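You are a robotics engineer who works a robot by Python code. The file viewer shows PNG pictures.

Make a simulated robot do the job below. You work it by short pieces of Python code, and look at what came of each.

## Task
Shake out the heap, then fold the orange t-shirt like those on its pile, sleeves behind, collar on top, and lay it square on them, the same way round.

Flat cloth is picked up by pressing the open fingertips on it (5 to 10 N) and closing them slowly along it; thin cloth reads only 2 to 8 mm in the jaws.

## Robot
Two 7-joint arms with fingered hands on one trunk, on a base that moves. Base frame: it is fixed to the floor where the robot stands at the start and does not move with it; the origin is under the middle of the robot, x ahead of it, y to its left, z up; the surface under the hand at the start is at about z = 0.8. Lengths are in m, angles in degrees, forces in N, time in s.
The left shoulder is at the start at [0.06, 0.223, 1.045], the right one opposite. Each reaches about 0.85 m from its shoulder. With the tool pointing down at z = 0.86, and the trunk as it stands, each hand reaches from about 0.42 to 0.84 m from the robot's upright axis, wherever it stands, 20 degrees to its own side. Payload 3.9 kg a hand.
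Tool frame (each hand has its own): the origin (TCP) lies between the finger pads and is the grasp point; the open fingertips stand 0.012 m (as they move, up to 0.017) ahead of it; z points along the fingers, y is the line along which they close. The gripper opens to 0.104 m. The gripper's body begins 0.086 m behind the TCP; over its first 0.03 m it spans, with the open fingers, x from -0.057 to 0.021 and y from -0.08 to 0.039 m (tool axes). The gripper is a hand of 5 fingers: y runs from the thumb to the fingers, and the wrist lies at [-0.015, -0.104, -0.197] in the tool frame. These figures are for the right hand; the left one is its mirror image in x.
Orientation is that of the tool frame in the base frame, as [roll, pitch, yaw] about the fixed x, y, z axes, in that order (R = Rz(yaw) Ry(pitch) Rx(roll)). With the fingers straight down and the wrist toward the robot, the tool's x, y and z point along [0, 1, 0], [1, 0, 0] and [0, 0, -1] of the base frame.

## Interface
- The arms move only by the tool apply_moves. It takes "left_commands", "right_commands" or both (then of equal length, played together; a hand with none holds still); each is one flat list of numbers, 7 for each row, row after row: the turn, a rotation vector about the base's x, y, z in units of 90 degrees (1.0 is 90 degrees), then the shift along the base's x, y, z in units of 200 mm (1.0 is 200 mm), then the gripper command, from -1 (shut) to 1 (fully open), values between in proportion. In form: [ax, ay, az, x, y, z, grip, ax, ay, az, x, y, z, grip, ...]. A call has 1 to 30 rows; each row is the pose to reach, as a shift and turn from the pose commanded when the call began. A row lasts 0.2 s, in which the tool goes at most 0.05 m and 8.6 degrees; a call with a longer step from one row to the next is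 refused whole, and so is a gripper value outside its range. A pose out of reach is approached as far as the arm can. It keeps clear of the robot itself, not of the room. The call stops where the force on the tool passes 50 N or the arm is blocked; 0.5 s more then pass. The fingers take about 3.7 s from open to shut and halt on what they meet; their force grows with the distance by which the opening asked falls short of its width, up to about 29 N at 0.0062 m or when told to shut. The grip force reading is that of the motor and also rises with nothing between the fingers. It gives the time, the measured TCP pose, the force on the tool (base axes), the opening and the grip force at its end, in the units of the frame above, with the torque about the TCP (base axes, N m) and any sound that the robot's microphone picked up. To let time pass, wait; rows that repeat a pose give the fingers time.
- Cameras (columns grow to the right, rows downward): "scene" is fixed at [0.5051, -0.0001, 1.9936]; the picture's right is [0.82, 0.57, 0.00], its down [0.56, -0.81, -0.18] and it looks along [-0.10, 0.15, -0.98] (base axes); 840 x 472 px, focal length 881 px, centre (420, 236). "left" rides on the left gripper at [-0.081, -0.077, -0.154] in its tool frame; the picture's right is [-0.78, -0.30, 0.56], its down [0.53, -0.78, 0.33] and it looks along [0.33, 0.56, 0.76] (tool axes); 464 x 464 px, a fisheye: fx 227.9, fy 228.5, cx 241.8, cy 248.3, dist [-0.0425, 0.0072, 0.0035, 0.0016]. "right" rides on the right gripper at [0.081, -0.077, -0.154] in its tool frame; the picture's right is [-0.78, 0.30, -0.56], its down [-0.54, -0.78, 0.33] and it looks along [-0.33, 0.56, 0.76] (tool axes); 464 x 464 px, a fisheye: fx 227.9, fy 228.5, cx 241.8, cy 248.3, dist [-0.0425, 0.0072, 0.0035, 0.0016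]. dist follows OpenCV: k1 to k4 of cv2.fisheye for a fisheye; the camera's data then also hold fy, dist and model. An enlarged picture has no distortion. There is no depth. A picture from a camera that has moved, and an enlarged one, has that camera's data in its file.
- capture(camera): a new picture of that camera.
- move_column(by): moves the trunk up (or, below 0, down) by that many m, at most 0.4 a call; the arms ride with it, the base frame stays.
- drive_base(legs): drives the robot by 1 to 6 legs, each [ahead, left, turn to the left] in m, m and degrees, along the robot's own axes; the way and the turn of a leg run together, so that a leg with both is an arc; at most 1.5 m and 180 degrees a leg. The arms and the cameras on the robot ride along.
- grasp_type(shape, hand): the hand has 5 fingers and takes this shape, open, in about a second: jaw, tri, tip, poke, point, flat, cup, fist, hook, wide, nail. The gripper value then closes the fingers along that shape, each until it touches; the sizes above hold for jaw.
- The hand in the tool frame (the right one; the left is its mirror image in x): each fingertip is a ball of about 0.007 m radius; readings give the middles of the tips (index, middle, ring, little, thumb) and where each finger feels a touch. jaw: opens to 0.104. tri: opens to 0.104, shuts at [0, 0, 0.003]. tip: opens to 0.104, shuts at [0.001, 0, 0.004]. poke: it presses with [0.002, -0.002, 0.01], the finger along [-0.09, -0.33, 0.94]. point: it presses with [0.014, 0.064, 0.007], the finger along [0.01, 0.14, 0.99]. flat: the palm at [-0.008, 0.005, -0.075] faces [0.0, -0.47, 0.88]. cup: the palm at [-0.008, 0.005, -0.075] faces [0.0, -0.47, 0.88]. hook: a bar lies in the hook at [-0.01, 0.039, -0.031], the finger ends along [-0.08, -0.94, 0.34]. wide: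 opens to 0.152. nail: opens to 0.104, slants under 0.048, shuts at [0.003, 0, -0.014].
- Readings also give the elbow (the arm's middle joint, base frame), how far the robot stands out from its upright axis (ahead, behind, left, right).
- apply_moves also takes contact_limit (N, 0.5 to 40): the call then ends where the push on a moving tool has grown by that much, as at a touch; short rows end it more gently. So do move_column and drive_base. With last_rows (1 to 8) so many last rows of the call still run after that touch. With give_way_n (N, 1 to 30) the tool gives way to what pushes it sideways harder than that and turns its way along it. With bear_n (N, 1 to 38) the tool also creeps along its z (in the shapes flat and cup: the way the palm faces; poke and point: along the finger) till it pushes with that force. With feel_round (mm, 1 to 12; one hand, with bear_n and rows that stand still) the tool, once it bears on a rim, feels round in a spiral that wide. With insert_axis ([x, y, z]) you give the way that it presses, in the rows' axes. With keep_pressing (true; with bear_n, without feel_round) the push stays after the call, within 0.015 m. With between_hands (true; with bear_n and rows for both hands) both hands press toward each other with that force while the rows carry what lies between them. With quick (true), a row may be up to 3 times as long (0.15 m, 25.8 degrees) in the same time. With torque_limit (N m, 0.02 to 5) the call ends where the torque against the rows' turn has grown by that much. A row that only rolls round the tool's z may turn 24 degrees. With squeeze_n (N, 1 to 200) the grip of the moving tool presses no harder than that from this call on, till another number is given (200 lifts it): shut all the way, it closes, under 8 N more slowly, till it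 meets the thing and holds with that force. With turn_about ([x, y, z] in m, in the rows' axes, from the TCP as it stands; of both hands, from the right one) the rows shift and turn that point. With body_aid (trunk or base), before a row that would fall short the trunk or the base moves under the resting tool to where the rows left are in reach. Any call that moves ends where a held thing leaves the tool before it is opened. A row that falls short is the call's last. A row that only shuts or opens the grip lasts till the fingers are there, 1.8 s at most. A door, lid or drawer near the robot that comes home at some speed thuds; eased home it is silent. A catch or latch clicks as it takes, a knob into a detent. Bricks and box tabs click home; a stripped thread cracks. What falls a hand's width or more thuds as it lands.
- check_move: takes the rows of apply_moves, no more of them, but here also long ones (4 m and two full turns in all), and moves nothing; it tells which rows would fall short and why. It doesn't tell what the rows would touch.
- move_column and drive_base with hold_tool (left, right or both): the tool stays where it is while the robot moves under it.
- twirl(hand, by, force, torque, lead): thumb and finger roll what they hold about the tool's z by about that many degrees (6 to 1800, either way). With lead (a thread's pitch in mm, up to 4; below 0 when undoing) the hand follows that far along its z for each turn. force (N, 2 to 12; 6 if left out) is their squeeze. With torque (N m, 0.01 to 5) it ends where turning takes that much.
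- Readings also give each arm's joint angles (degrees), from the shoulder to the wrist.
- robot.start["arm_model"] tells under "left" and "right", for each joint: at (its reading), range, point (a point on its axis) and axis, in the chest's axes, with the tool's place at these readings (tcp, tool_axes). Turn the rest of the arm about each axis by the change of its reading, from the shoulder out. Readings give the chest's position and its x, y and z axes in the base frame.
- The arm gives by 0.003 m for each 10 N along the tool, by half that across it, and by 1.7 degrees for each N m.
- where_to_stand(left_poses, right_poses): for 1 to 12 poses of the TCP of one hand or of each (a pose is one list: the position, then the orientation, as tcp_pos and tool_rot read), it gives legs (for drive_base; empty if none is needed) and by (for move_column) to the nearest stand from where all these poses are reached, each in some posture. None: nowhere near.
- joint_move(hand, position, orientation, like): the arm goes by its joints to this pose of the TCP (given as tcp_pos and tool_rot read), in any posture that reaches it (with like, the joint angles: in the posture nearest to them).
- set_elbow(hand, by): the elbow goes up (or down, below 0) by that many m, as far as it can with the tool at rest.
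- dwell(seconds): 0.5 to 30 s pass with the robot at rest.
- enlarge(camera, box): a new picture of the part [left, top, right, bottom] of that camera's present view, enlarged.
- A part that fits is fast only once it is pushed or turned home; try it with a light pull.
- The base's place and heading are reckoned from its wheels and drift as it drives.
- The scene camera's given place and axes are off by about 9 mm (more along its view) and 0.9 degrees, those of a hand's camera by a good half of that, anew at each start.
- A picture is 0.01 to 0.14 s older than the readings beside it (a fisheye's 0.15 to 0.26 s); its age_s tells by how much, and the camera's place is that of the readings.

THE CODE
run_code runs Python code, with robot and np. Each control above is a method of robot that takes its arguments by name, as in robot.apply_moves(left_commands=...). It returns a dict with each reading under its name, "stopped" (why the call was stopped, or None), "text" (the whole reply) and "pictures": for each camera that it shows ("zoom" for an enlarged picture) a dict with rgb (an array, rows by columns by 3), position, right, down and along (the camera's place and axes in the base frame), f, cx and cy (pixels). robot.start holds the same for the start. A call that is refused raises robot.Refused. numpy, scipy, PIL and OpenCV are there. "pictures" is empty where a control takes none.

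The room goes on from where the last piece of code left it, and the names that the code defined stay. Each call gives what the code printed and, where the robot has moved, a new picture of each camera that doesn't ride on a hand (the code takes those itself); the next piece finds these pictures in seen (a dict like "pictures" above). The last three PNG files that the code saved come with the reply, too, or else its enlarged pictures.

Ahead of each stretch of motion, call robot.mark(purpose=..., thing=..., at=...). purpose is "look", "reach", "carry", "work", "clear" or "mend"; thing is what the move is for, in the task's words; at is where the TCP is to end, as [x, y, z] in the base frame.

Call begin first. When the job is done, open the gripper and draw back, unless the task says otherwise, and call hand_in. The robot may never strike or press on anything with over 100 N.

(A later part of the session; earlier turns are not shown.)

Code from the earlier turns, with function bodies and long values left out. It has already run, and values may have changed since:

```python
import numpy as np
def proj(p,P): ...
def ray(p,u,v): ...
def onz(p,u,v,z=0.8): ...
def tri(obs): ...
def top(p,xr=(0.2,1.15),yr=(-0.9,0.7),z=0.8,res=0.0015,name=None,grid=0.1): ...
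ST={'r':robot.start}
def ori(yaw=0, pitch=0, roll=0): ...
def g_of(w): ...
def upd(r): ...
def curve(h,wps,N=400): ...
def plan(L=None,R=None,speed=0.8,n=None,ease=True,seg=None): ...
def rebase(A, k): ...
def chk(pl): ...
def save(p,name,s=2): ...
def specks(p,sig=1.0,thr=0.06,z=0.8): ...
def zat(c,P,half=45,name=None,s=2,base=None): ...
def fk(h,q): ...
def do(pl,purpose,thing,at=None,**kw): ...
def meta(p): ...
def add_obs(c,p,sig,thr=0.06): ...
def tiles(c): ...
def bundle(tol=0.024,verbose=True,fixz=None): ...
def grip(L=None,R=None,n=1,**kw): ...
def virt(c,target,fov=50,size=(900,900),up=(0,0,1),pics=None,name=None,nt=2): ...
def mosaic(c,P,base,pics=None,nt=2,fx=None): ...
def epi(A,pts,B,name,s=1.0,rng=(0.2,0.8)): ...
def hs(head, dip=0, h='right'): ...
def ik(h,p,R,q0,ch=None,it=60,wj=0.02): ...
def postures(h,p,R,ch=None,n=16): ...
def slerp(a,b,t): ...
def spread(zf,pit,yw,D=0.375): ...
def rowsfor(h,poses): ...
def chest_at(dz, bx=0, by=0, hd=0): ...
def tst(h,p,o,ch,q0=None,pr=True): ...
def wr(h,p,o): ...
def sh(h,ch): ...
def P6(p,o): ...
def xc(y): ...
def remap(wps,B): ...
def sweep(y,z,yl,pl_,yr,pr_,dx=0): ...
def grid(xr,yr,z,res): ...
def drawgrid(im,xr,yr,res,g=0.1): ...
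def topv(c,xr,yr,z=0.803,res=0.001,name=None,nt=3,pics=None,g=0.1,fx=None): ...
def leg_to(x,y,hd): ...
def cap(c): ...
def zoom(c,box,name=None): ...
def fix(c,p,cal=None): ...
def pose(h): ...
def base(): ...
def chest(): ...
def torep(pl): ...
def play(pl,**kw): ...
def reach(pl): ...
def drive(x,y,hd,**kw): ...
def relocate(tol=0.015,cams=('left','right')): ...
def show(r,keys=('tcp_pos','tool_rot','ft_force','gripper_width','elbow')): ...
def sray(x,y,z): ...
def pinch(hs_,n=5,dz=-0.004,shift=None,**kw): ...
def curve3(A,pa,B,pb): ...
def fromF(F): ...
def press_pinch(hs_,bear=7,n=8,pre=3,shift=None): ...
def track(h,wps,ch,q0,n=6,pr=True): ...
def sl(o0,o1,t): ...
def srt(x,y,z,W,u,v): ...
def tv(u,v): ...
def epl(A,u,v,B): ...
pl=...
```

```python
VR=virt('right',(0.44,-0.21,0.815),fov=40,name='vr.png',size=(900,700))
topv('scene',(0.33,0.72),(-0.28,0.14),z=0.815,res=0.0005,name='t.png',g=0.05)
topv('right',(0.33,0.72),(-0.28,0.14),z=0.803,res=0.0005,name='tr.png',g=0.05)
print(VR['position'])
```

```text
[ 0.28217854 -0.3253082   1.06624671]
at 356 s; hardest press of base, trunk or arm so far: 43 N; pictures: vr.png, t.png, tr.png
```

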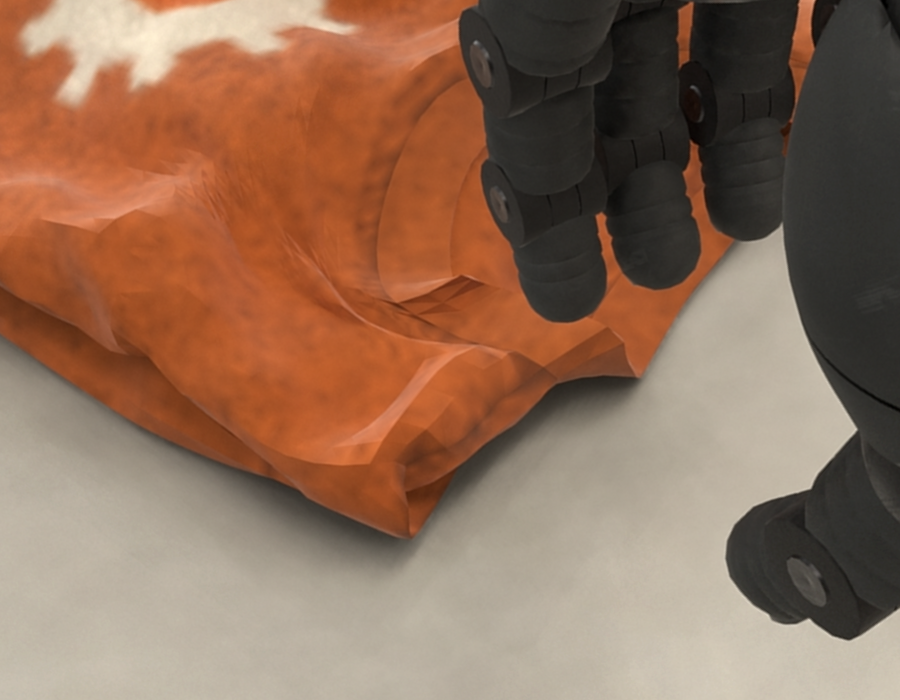

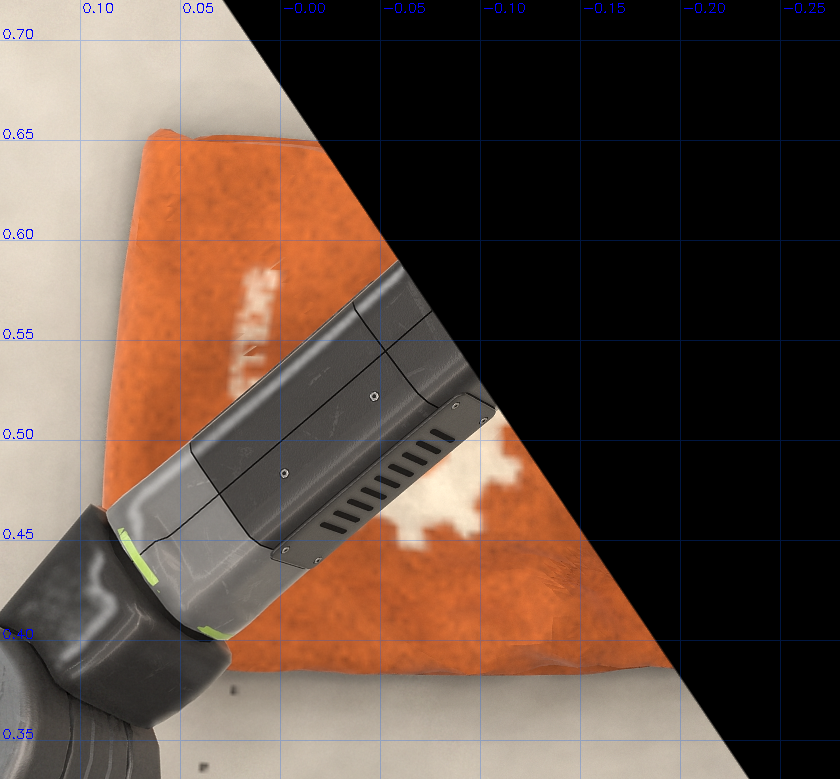

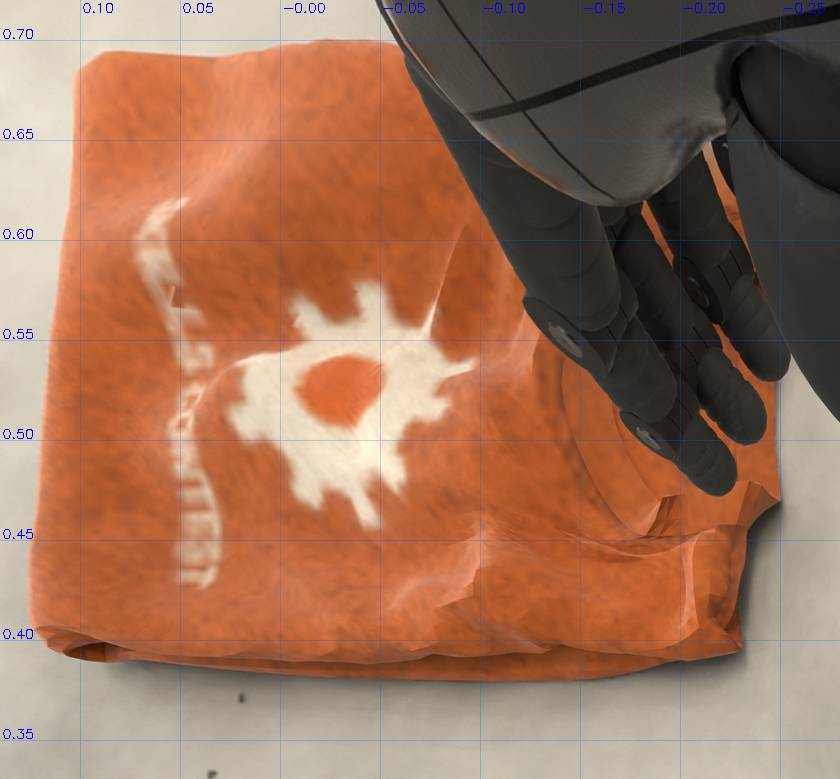

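```python
oL=ori(-105,3,6); oR=ori(-79,3,-6)
for h,p,o in (('left',(0.602,-0.188,0.82),oL),('right',(0.410,-0.178,0.82),oR)):
    c=np.array([-0.081 if h=='left' else 0.081,-0.077,-0.154]); print(h,'wrist',np.round(wr(h,p,o),3),'cam',np.round(np.array(p)+o.apply(c),3))
g52=g_of(0.052)
pl=plan(L=[((0.605,-0.21,0.92),ori(-95,6,3),g52),((0.602,-0.188,0.87),oL,g52)],
        R=[((0.37,-0.26,0.93),ori(-15,3,-2),g52),((0.410,-0.178,0.87),oR,g52)],speed=0.9)
print(reach(pl),len(pl['left']))
qL=np.array(ST['r']['left_joint angles']); qR=np.array(ST['r']['right_joint angles']); print(qL,qR)
for B,dzc in [((-0.016,-0.062,-16),0.12),((-0.01,0.03,-30),0.12)]:
    ch=chest_at(dzc,*B); print(B)
    track('left',[pose('left'),((0.602,-0.188,0.815),oL),((0.60,-0.0,1.12),ori(-100,10,6))],ch,qL)
    track('right',[pose('right'),((0.37,-0.26,0.93),ori(-15,3,-2)),((0.410,-0.178,0.815),oR),((0.41,0.0,1.12),ori(-70,10,-6))],ch,qR)
```

```text
left wrist [ 0.627 -0.076  1.012] cam [ 0.531 -0.081  0.96 ]
right wrist [ 0.393 -0.065  1.012] cam [ 0.488 -0.076  0.96 ]
(True, 'every row is in reach') 19
[ 67.3  11.1 -50.4  58.   73.5 -61.  -32.2] [ 73.9  49.1 -76.8 104.1  96.7 -54.  -28.6]
(-0.016, -0.062, -16)
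  left [ 0.6  -0.19  0.82] OK  [ 69.   7. -52.  32.  86. -70. -81.] 0.0 0.0 el [0.37 0.08 1.04] d 0.617
  left [ 0.6  -0.    1.12] OK  [ 88.  39. -49.  62. 107. -93. -60.] 0.0 0.0 el [0.38 0.26 1.16] d 0.561
  right [ 0.37 -0.26  0.93] OK  [ 79.  35. -85. 128.  38. -96.  86.] 0.0 0.0 el [ 0.16 -0.53  1.1 ] d 0.314
  right [ 0.41 -0.18  0.82] OK  [  88.   -7. -114.   76.   73. -104.  147.] 0.0 0.0 el [ 0.28 -0.32  1.13] d 0.52
  right [0.41 0.   1.12] BAD [ 131.  -22. -106.   50.  104. -114.  124.] 0.114 14.9 el [ 0.22 -0.22  1.34] d 0.601
(-0.01, 0.03, -30)
  left [ 0.6  -0.19  0.82] OK  [ 65.  17. -50.  45.  83. -65. -67.] 0.0 0.0 el [0.41 0.14 1.02] d 0.597
  left [ 0.6  -0.    1.12] OK  [ 81.  51. -42.  78. 104. -87. -45.] 0.0 0.0 el [0.44 0.31 1.13] d 0.515
  right [ 0.37 -0.26  0.93] OK  [ 79.  35. -82. 118.  41. -81.  67.] 0.0 0.0 el [ 0.05 -0.46  1.1 ] d 0.362
  right [ 0.41 -0.18  0.82] OK  [  83.   -7. -106.   74.   57. -104.  131.] 0.0 0.0 el [ 0.21 -0.28  1.1 ] d 0.528
  right [0.41 0.   1.12] BAD [ 130.  -22.  -98.   61.   95. -114.  120.] 0.085 10.4 el [ 0.18 -0.18  1.34] d 0.571
at 356 s; hardest press of base, trunk or arm so far: 43 N; pictures: scene
```

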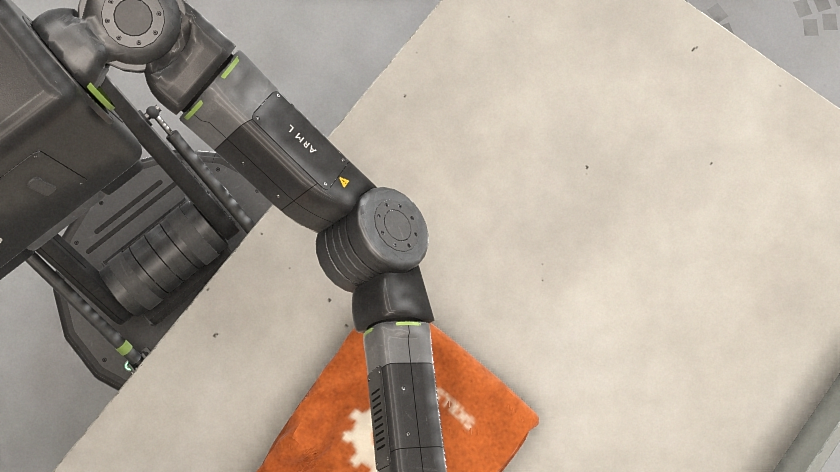

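```python
oL=ori(-94,1,0); oR=ori(-72,1,5)
for h,p,o in (('left',(0.600,-0.188,0.82),oL),('right',(0.410,-0.178,0.82),oR)):
    c=np.array([-0.081 if h=='left' else 0.081,-0.077,-0.154]); print(h,'wrist',np.round(wr(h,p,o),3),'cam',np.round(np.array(p)+o.apply(c),3))
    m=1 if h=='right' else -1
    print(np.round(np.array(p)+o.apply([[0.006*m,0.033,0.004],[-0.011*m,0.033,0.004],[-0.028*m,0.033,0],[0,-0.034,0.002]]),4))
pl=plan(L=[((0.600,-0.21,0.92),ori(-88,6,0),g52),((0.600,-0.188,0.87),oL,g52),((0.600,-0.188,0.808),oL,g52),((0.585,-0.15,1.0),ori(-80,8,0)),((0.54,-0.10,1.16),ori(-55,10,0))],
        R=[((0.37,-0.26,0.93),ori(-12,3,2),g52),((0.410,-0.178,0.87),oR,g52),((0.410,-0.178,0.808),oR,g52),((0.395,-0.18,1.0),ori(-58,8,4)),((0.39,-0.21,1.16),ori(-33,10,4))],speed=0.9)
print(reach(pl),len(pl['left']))
```

```text
left wrist [ 0.622 -0.082  1.015] cam [ 0.525 -0.103  0.973]
[[ 0.5917 -0.2206  0.8166]
 [ 0.6087 -0.2218  0.8166]
 [ 0.6256 -0.2229  0.8206]
 [ 0.6024 -0.1541  0.8174]]
right wrist [ 0.346 -0.086  1.013] cam [ 0.449 -0.081  0.979]
[[ 0.4262 -0.2075  0.8171]
 [ 0.4101 -0.2127  0.8156]
 [ 0.3936 -0.218   0.8181]
 [ 0.3997 -0.1456  0.8174]]
(True, 'every row is in reach') 38
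at 356 s; hardest press of base, trunk or arm so far: 43 N; pictures: scene
```

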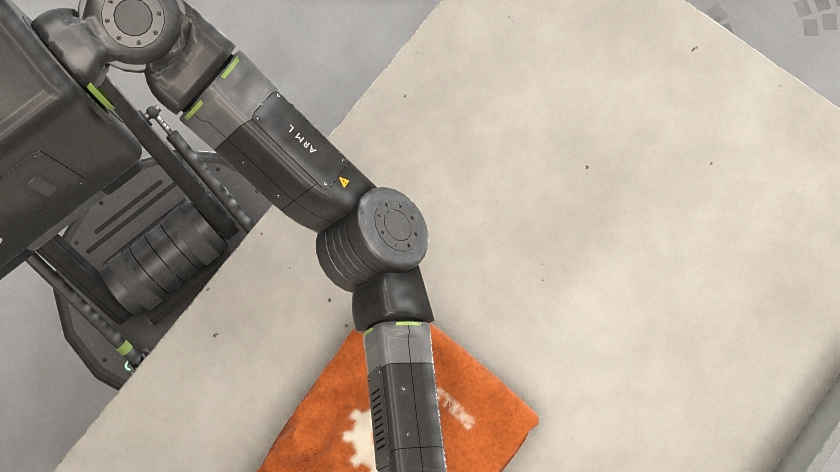

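```python
pl=plan(L=[((0.600,-0.215,0.91),ori(-87,6,0),g52),((0.600,-0.188,0.872),oL,g52)],
        R=[((0.37,-0.26,0.93),ori(-12,3,2),g52),((0.413,-0.178,0.872),oR,g52)],speed=0.9)
r=do(pl,'reach','folded orange t-shirt')
topv('left',(0.36,0.68),(-0.30,-0.05),z=0.818,res=0.0004,name='tl.png',g=0.05)
topv('right',(0.36,0.68),(-0.30,-0.05),z=0.818,res=0.0004,name='tr.png',g=0.05)
for h in('left','right'): print(np.round(pose(h)[0]+pose(h)[1].apply(r[h+'_fingertips']),3))
```

```text
t 360.4 stopped: None ['hardest press of base, trunk or arm so far: 43 N']
  left tcp_pos=[0.5981, -0.1927, 0.8713] tool_rot=[179.0, 0.1, -3.9] ft_force=[0.0, -0.2, 0.3] gripper_width=0.0512 elbow=[0.369, 0.086, 1.063]
  right tcp_pos=[0.4108, -0.1823, 0.8723] tool_rot=[179.3, -4.8, 18.2] ft_force=[0.2, -0.2, -0.1] gripper_width=0.0508 elbow=[0.25, -0.376, 1.102]
[[ 0.593 -0.221  0.868]
 [ 0.609 -0.222  0.868]
 [ 0.627 -0.223  0.871]
 [ 0.64  -0.226  0.884]
 [ 0.602 -0.155  0.868]]
[[ 0.429 -0.206  0.869]
 [ 0.413 -0.212  0.867]
 [ 0.397 -0.217  0.871]
 [ 0.383 -0.225  0.882]
 [ 0.403 -0.145  0.869]]
at 360 s; hardest press of base, trunk or arm so far: 43 N; pictures: scene, tl.png, tr.png
```

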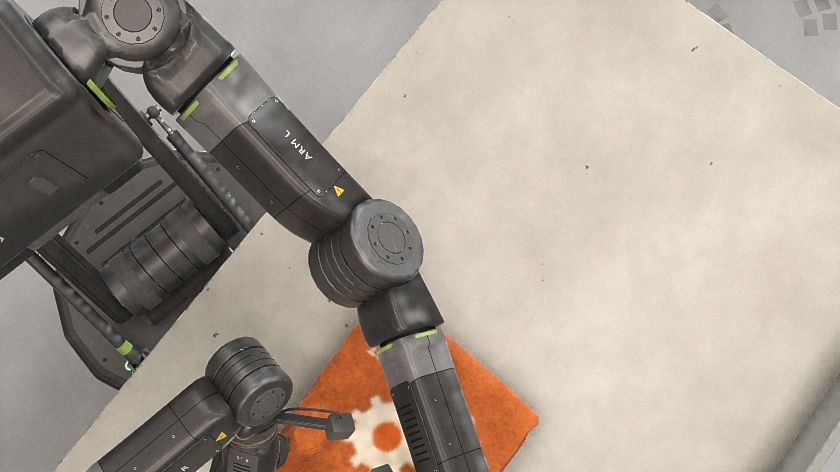

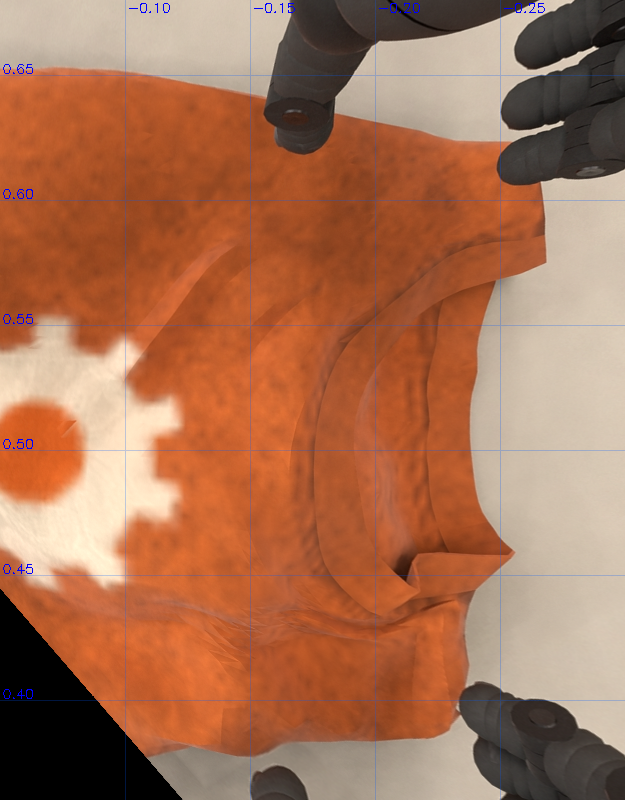

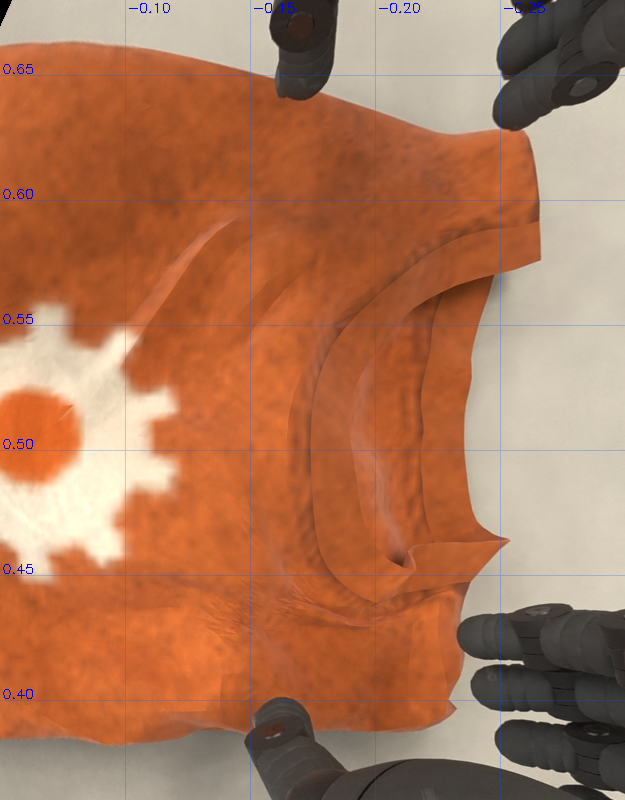

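```python
pl=plan(L=[((0.598,-0.183,0.826),ori(-94,2,0),g52)],R=[((0.414,-0.177,0.824),ori(-72,2,5),g52)],speed=0.4)
r=do(pl,'reach','folded orange t-shirt')
r=press_pinch(['left','right'],bear=8,n=11,pre=3)
V=virt('left',pose('left')[0],fov=55,name='vl.png',size=(800,700))
V=virt('right',pose('right')[0],fov=55,name='vr.png',size=(800,700))
```

```text
t 361.7 stopped: None ['hardest press of base, trunk or arm so far: 43 N']
  left tcp_pos=[0.5953, -0.1879, 0.8277] tool_rot=[177.9, -0.1, -3.9] ft_force=[0.0, -0.2, 2.6] gripper_width=0.0515 elbow=[0.361, 0.085, 1.044]
  right tcp_pos=[0.4111, -0.1829, 0.8246] tool_rot=[178.0, -5.0, 18.1] ft_force=[0.2, -0.5, 1.1] gripper_width=0.0512 elbow=[0.25, -0.366, 1.09]
t 369.6 stopped: None ['hardest press of base, trunk or arm so far: 43 N']
  left tcp_pos=[0.5958, -0.1898, 0.8164] tool_rot=[177.5, -0.1, -3.9] ft_force=[1.3, -0.1, 8.4] gripper_width=0.0065 elbow=[0.359, 0.076, 1.044]
  right tcp_pos=[0.4131, -0.1832, 0.8163] tool_rot=[177.4, -5.3, 18.1] ft_force=[-0.5, -0.7, 9.0] gripper_width=0.009 elbow=[0.249, -0.362, 1.085]
left 29.1 None [[-0.0073, 0.0122, 0.0046], [0.0116, 0.0114, 0.003], [0.0282, 0.007, 0.0011], [0.0419, 0.0085, -0.012], [-0.0015, -0.0032, -0.0002]]
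right 29.3 None [[0.0065, 0.0137, 0.004], [-0.012, 0.0122, 0.003], [-0.0276, 0.0084, 0.0012], [-0.0434, 0.01, -0.0114], [0.0022, -0.0019, 0.0]]
at 371 s; hardest press of base, trunk or arm so far: 43 N; pictures: scene, vl.png, vr.png
```

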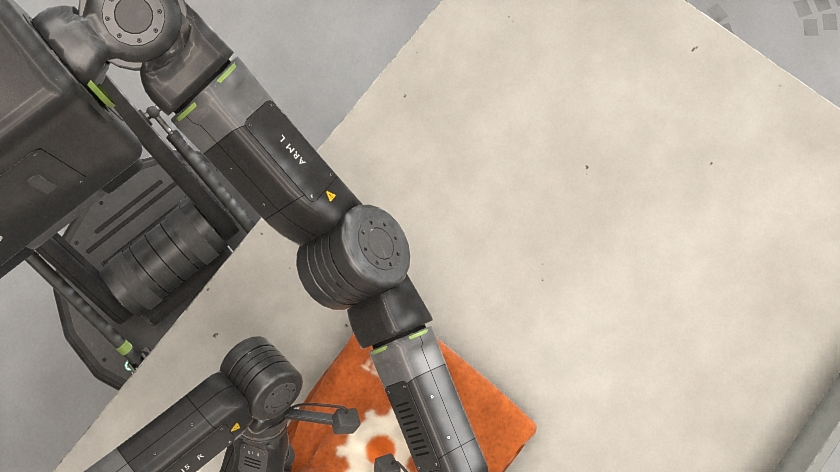

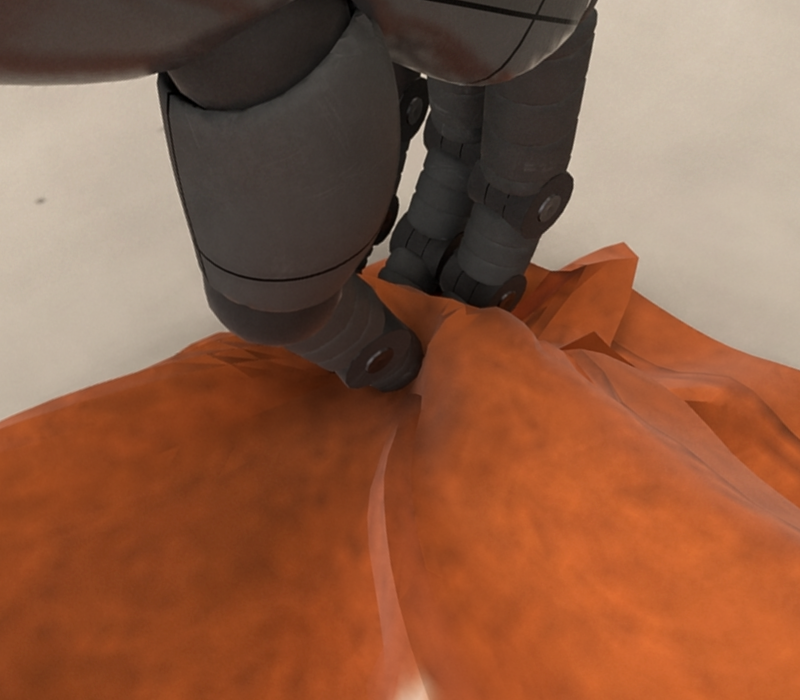

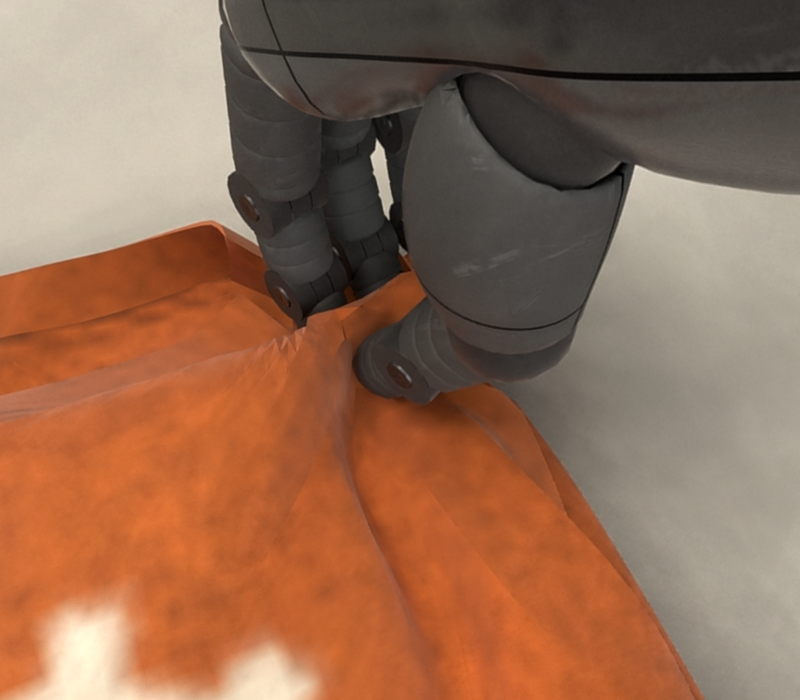

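```python
pl=plan(L=[((0.600,-0.172,0.865),ori(-93,4,0)),((0.600,-0.125,0.925),ori(-91,6,0))],R=[((0.415,-0.168,0.868),ori(-71,4,5)),((0.414,-0.128,0.93),ori(-66,6,5))],speed=0.45)
print(reach(pl))
r=do(pl,'carry','folded orange t-shirt')
V=virt('left',(0.55,-0.15,0.87),fov=85,name='vl.png',size=(900,800),up=(0,-1,0))
V=virt('right',(0.45,-0.15,0.87),fov=85,name='vr.png',size=(900,800),up=(0,-1,0))
```

```text
(True, 'every row is in reach')
t 376.6 stopped: None ['hardest press of base, trunk or arm so far: 43 N']
  left tcp_pos=[0.5971, -0.1287, 0.9199] tool_rot=[174.5, 0.0, -1.2] ft_force=[-0.3, 0.0, -0.2] gripper_width=0.0037 elbow=[0.367, 0.162, 1.05]
  right tcp_pos=[0.4115, -0.1335, 0.9262] tool_rot=[174.3, -4.8, 23.9] ft_force=[0.7, 0.2, -0.7] gripper_width=0.0025 elbow=[0.267, -0.327, 1.153]
at 378 s; hardest press of base, trunk or arm so far: 43 N; pictures: scene, vl.png, vr.png
```

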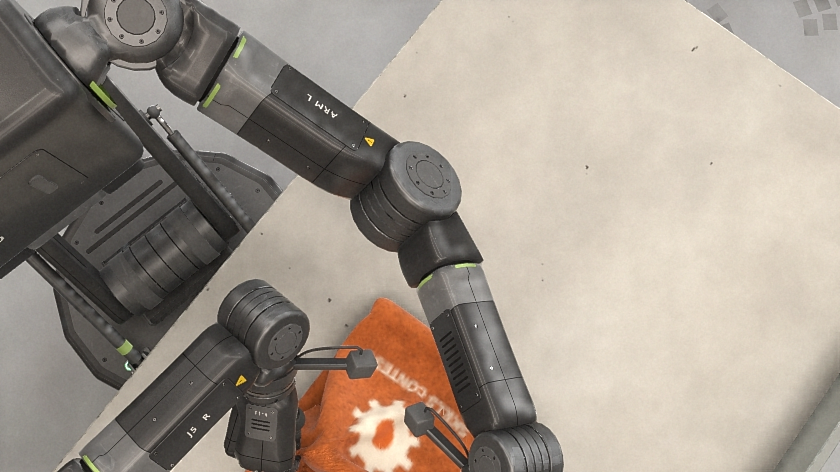

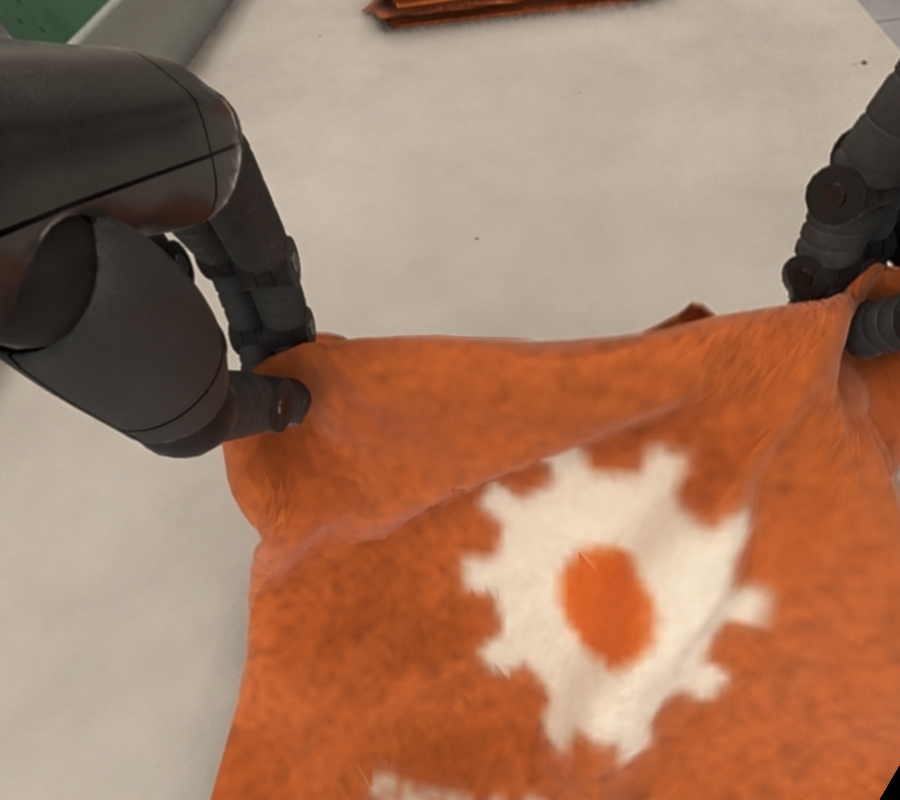

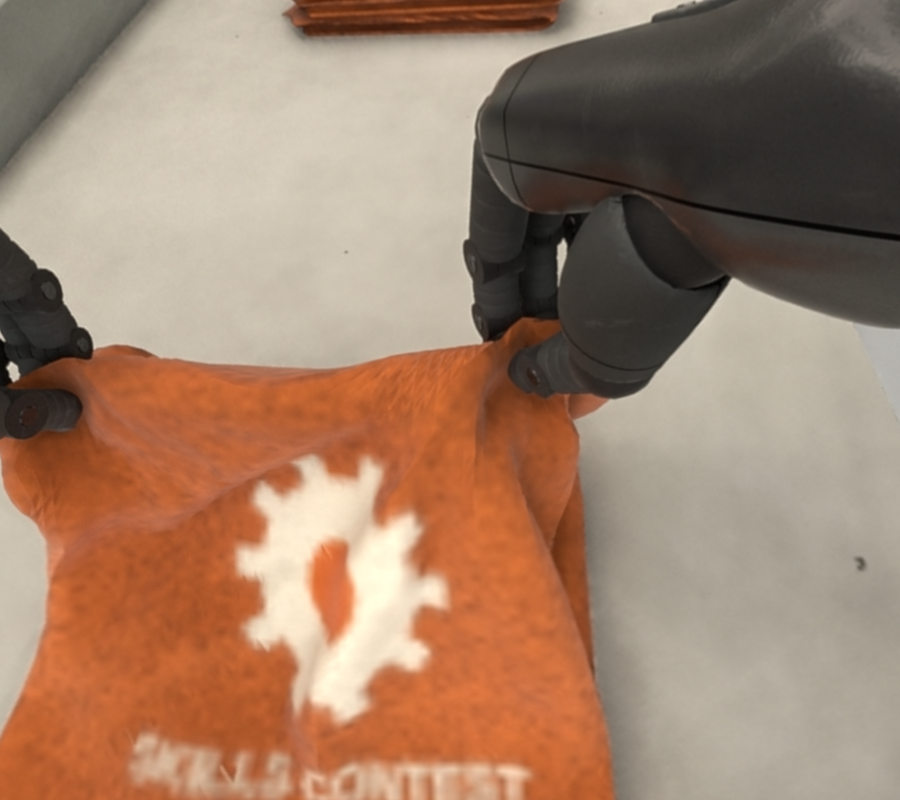

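```python
S=fix('scene',cap('scene'))
topv('scene',(0.34,0.48),(-0.20,0.11),z=0.805,res=0.0003,name='t.png',g=0.05)
topv('right',(0.34,0.48),(-0.26,0.05),z=0.805,res=0.0003,name='tr.png',g=0.05)
topv('left',(0.56,0.74),(-0.26,0.05),z=0.805,res=0.0003,name='tl.png',g=0.05)
print(fix('right',cap('right'))['position'],fix('left',cap('left'))['position'])
```

```text
[ 0.43944618 -0.02383734  1.07711221] [ 0.52651047 -0.0325521   1.0550393 ]
at 378 s; hardest press of base, trunk or arm so far: 43 N; pictures: t.png, tr.png, tl.png
```

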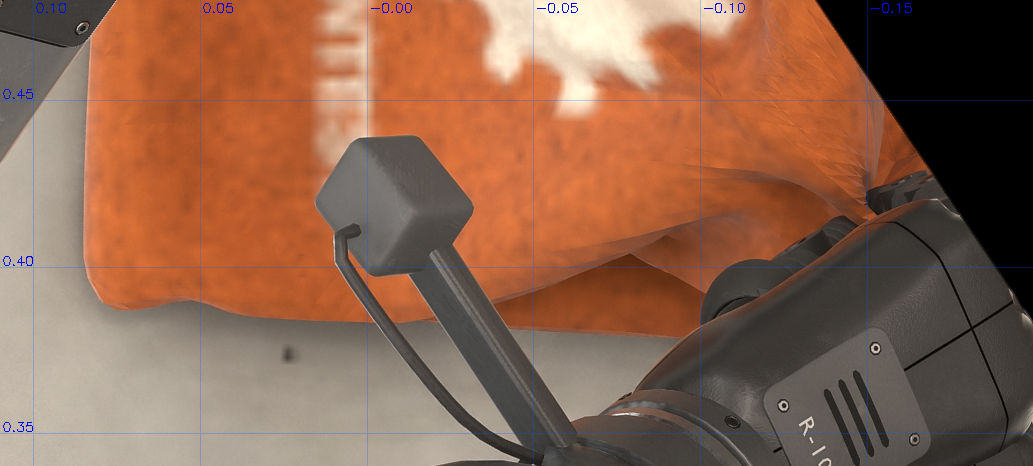

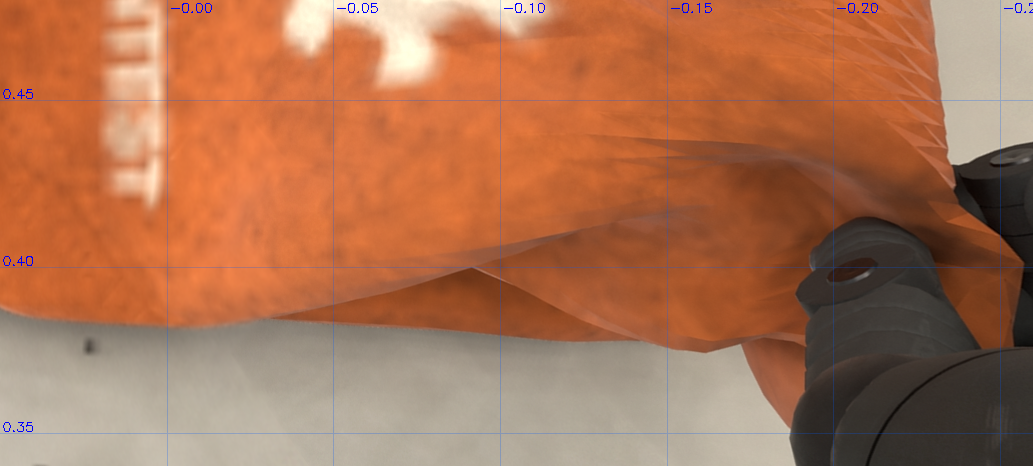

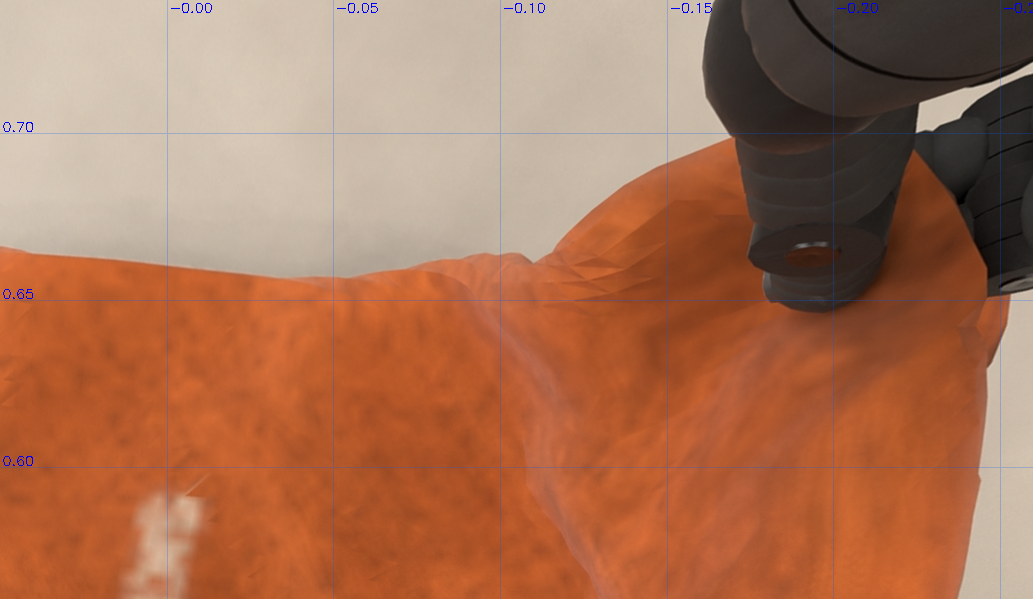

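```python
pl=plan(L=[((0.590,-0.065,1.02),ori(-82,8,0))],R=[((0.406,-0.095,1.03),ori(-54,8,5))],speed=0.5)
print(reach(pl))
r=do(pl,'carry','folded orange t-shirt')
V=virt('left',(0.55,-0.12,0.90),fov=90,name='vl.png',size=(900,800),up=(0,-1,0))
V=virt('right',(0.44,-0.13,0.90),fov=90,name='vr.png',size=(900,800),up=(0,-1,0))
```

```text
(True, 'every row is in reach')
t 379.8 stopped: None ['hardest press of base, trunk or arm so far: 43 N']
  left tcp_pos=[0.5873, -0.0694, 1.0202] tool_rot=[171.8, 0.2, 8.6] ft_force=[0.0, -0.1, -0.3] gripper_width=0.0037 elbow=[0.364, 0.23, 1.0729]
  right tcp_pos=[0.4041, -0.1004, 1.0301] tool_rot=[172.1, -4.8, 36.1] ft_force=[-0.1, 0.1, -0.8] gripper_width=0.0022 elbow=[0.26, -0.312, 1.247]
at 381 s; hardest press of base, trunk or arm so far: 43 N; pictures: scene, vl.png, vr.png
```

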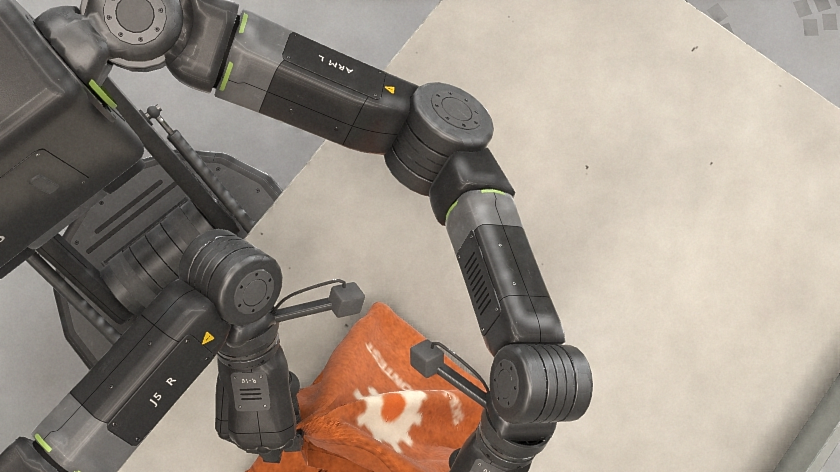

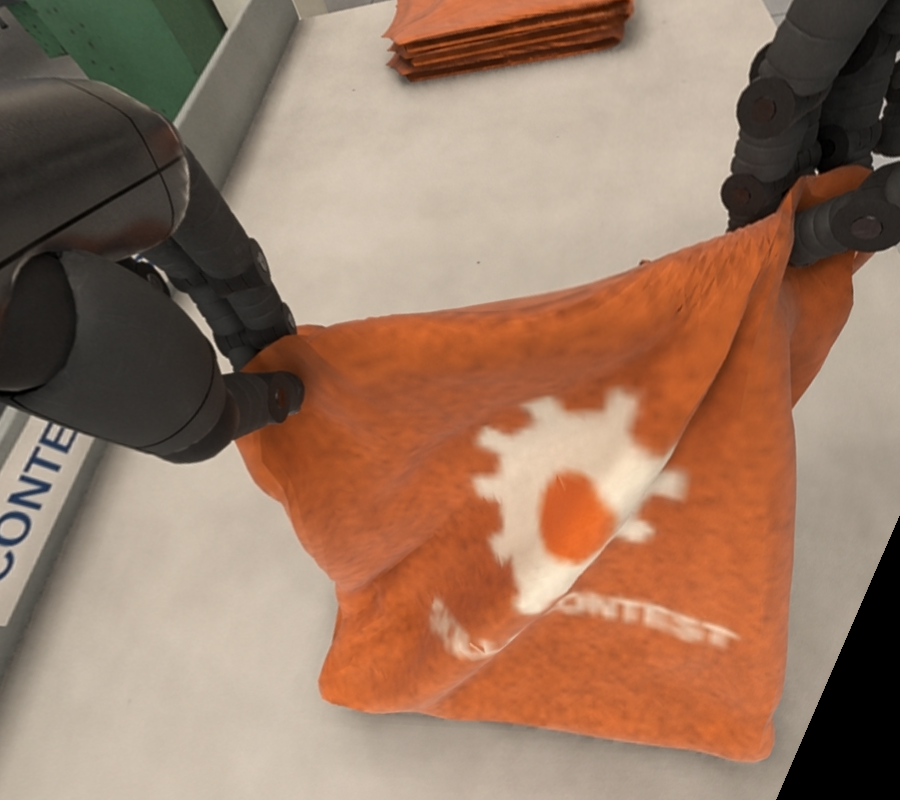

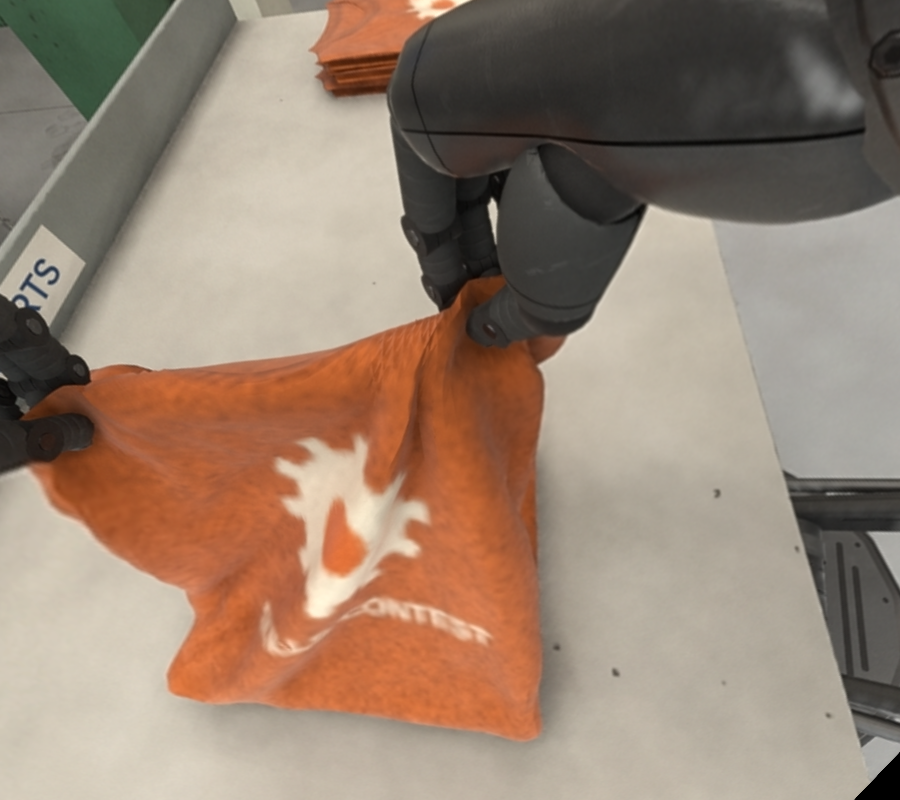

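```python
Z=zoom('scene',[200,300,500,472],'z.png')
topv('scene',(0.33,0.60),(-0.26,0.11),z=0.805,res=0.0004,name='t.png',g=0.05)
```

```text
at 381 s; hardest press of base, trunk or arm so far: 43 N; pictures: z.png, t.png
```

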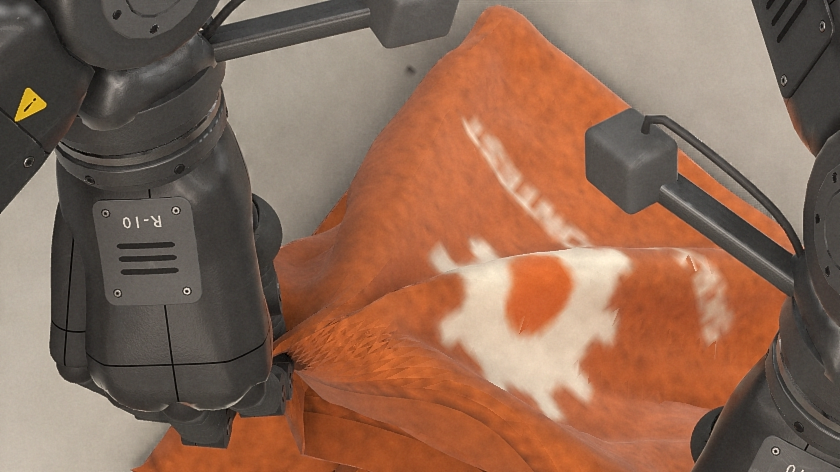

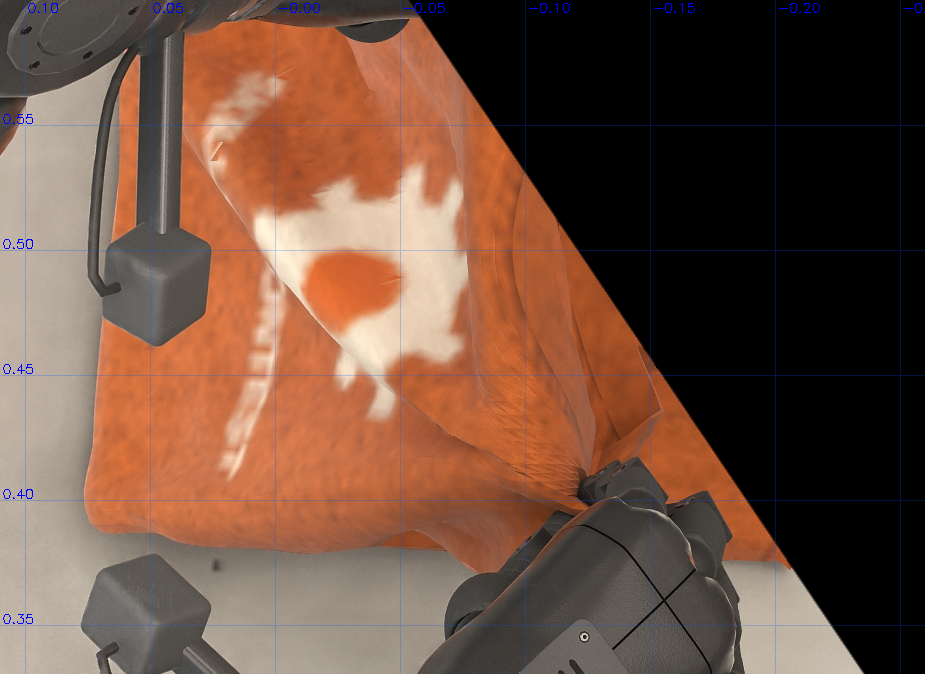

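```python
for yr,pr,yy in [(-50,0,0.05),(-40,0,0.05),(-30,0,0.05),(-40,0,0.02),(-25,0,0.05)]:
    pl=plan(L=[((0.598,yy,1.078),ori(-85,0,0))],R=[((0.411,yy,1.09),ori(yr,pr,5))],speed=0.55)
    print(yr,yy,reach(pl))
```

```text
-50 0.05 (False, "right hand would fall short: row 6, 7, 8 (row 6: the arm would meet the robot's body; short by 0.017 m and 1.0 degrees; no clear posture reaches the last pose from here; it does with the base 0.071 m ahead and 0.071 to the left; it does with the tool turned by [15.0, -1.0, 1.0] degrees about the base axes; with body_aid the robot looks for a place from which the rows are in reach)")
-40 0.05 (False, "right hand would fall short: row 7, 8 (row 7: the arm would meet the robot's body; short by 0.018 m and 2.0 degrees; no clear posture reaches the last pose from here; it does with the base 0.071 m ahead and 0.071 to the left; it does with the tool turned by [10.0, 11.0, 1.0] degrees about the base axes; with body_aid the robot looks for a place from which the rows are in reach)")
-30 0.05 (True, 'every row is in reach')
-40 0.02 (True, 'every row is in reach')
-25 0.05 (True, 'every row is in reach')
at 381 s; hardest press of base, trunk or arm so far: 43 N; pictures: scene
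```

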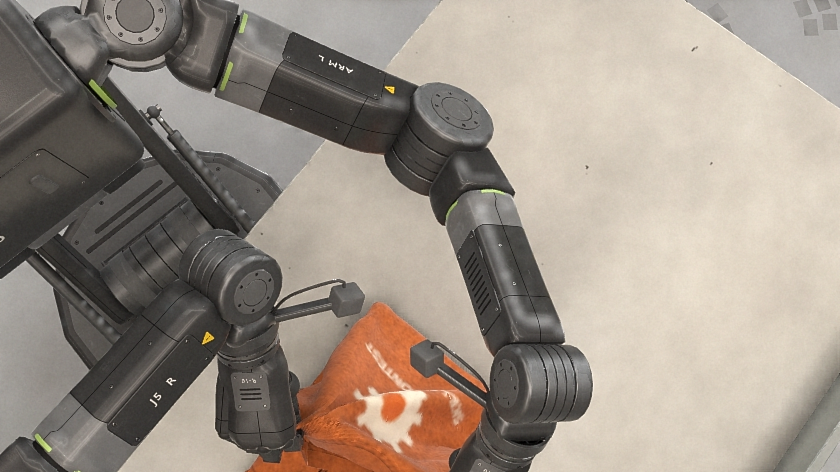

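```python
pl=plan(L=[((0.598,0.02,1.072),ori(-86,-3,0))],R=[((0.410,0.015,1.084),ori(-42,-2,5))],speed=0.5)
print(reach(pl))
r=do(pl,'mend','folded orange t-shirt')
topv('left',(0.33,0.72),(-0.32,0.16),z=0.806,res=0.0005,name='tl.png',g=0.05)
topv('scene',(0.33,0.72),(-0.28,0.14),z=0.806,res=0.0005,name='t.png',g=0.05)
V=virt('right',(0.48,-0.10,0.88),fov=90,name='vr.png',size=(900,800),up=(0,-1,0))
```

```text
(True, 'every row is in reach')
t 383.4 stopped: None ['hardest press of base, trunk or arm so far: 43 N']
  left tcp_pos=[0.596, 0.015, 1.0719] tool_rot=[-177.2, 0.0, 3.8] ft_force=[-0.5, 0.1, -0.7] gripper_width=0.0037 elbow=[0.373, 0.241, 1.129]
  right tcp_pos=[0.4061, 0.01, 1.0846] tool_rot=[-178.0, -5.3, 48.0] ft_force=[0.8, -0.3, -1.1] gripper_width=0.0022 elbow=[0.243, -0.248, 1.294]
at 384 s; hardest press of base, trunk or arm so far: 43 N; pictures: scene, tl.png, t.png, vr.png
```

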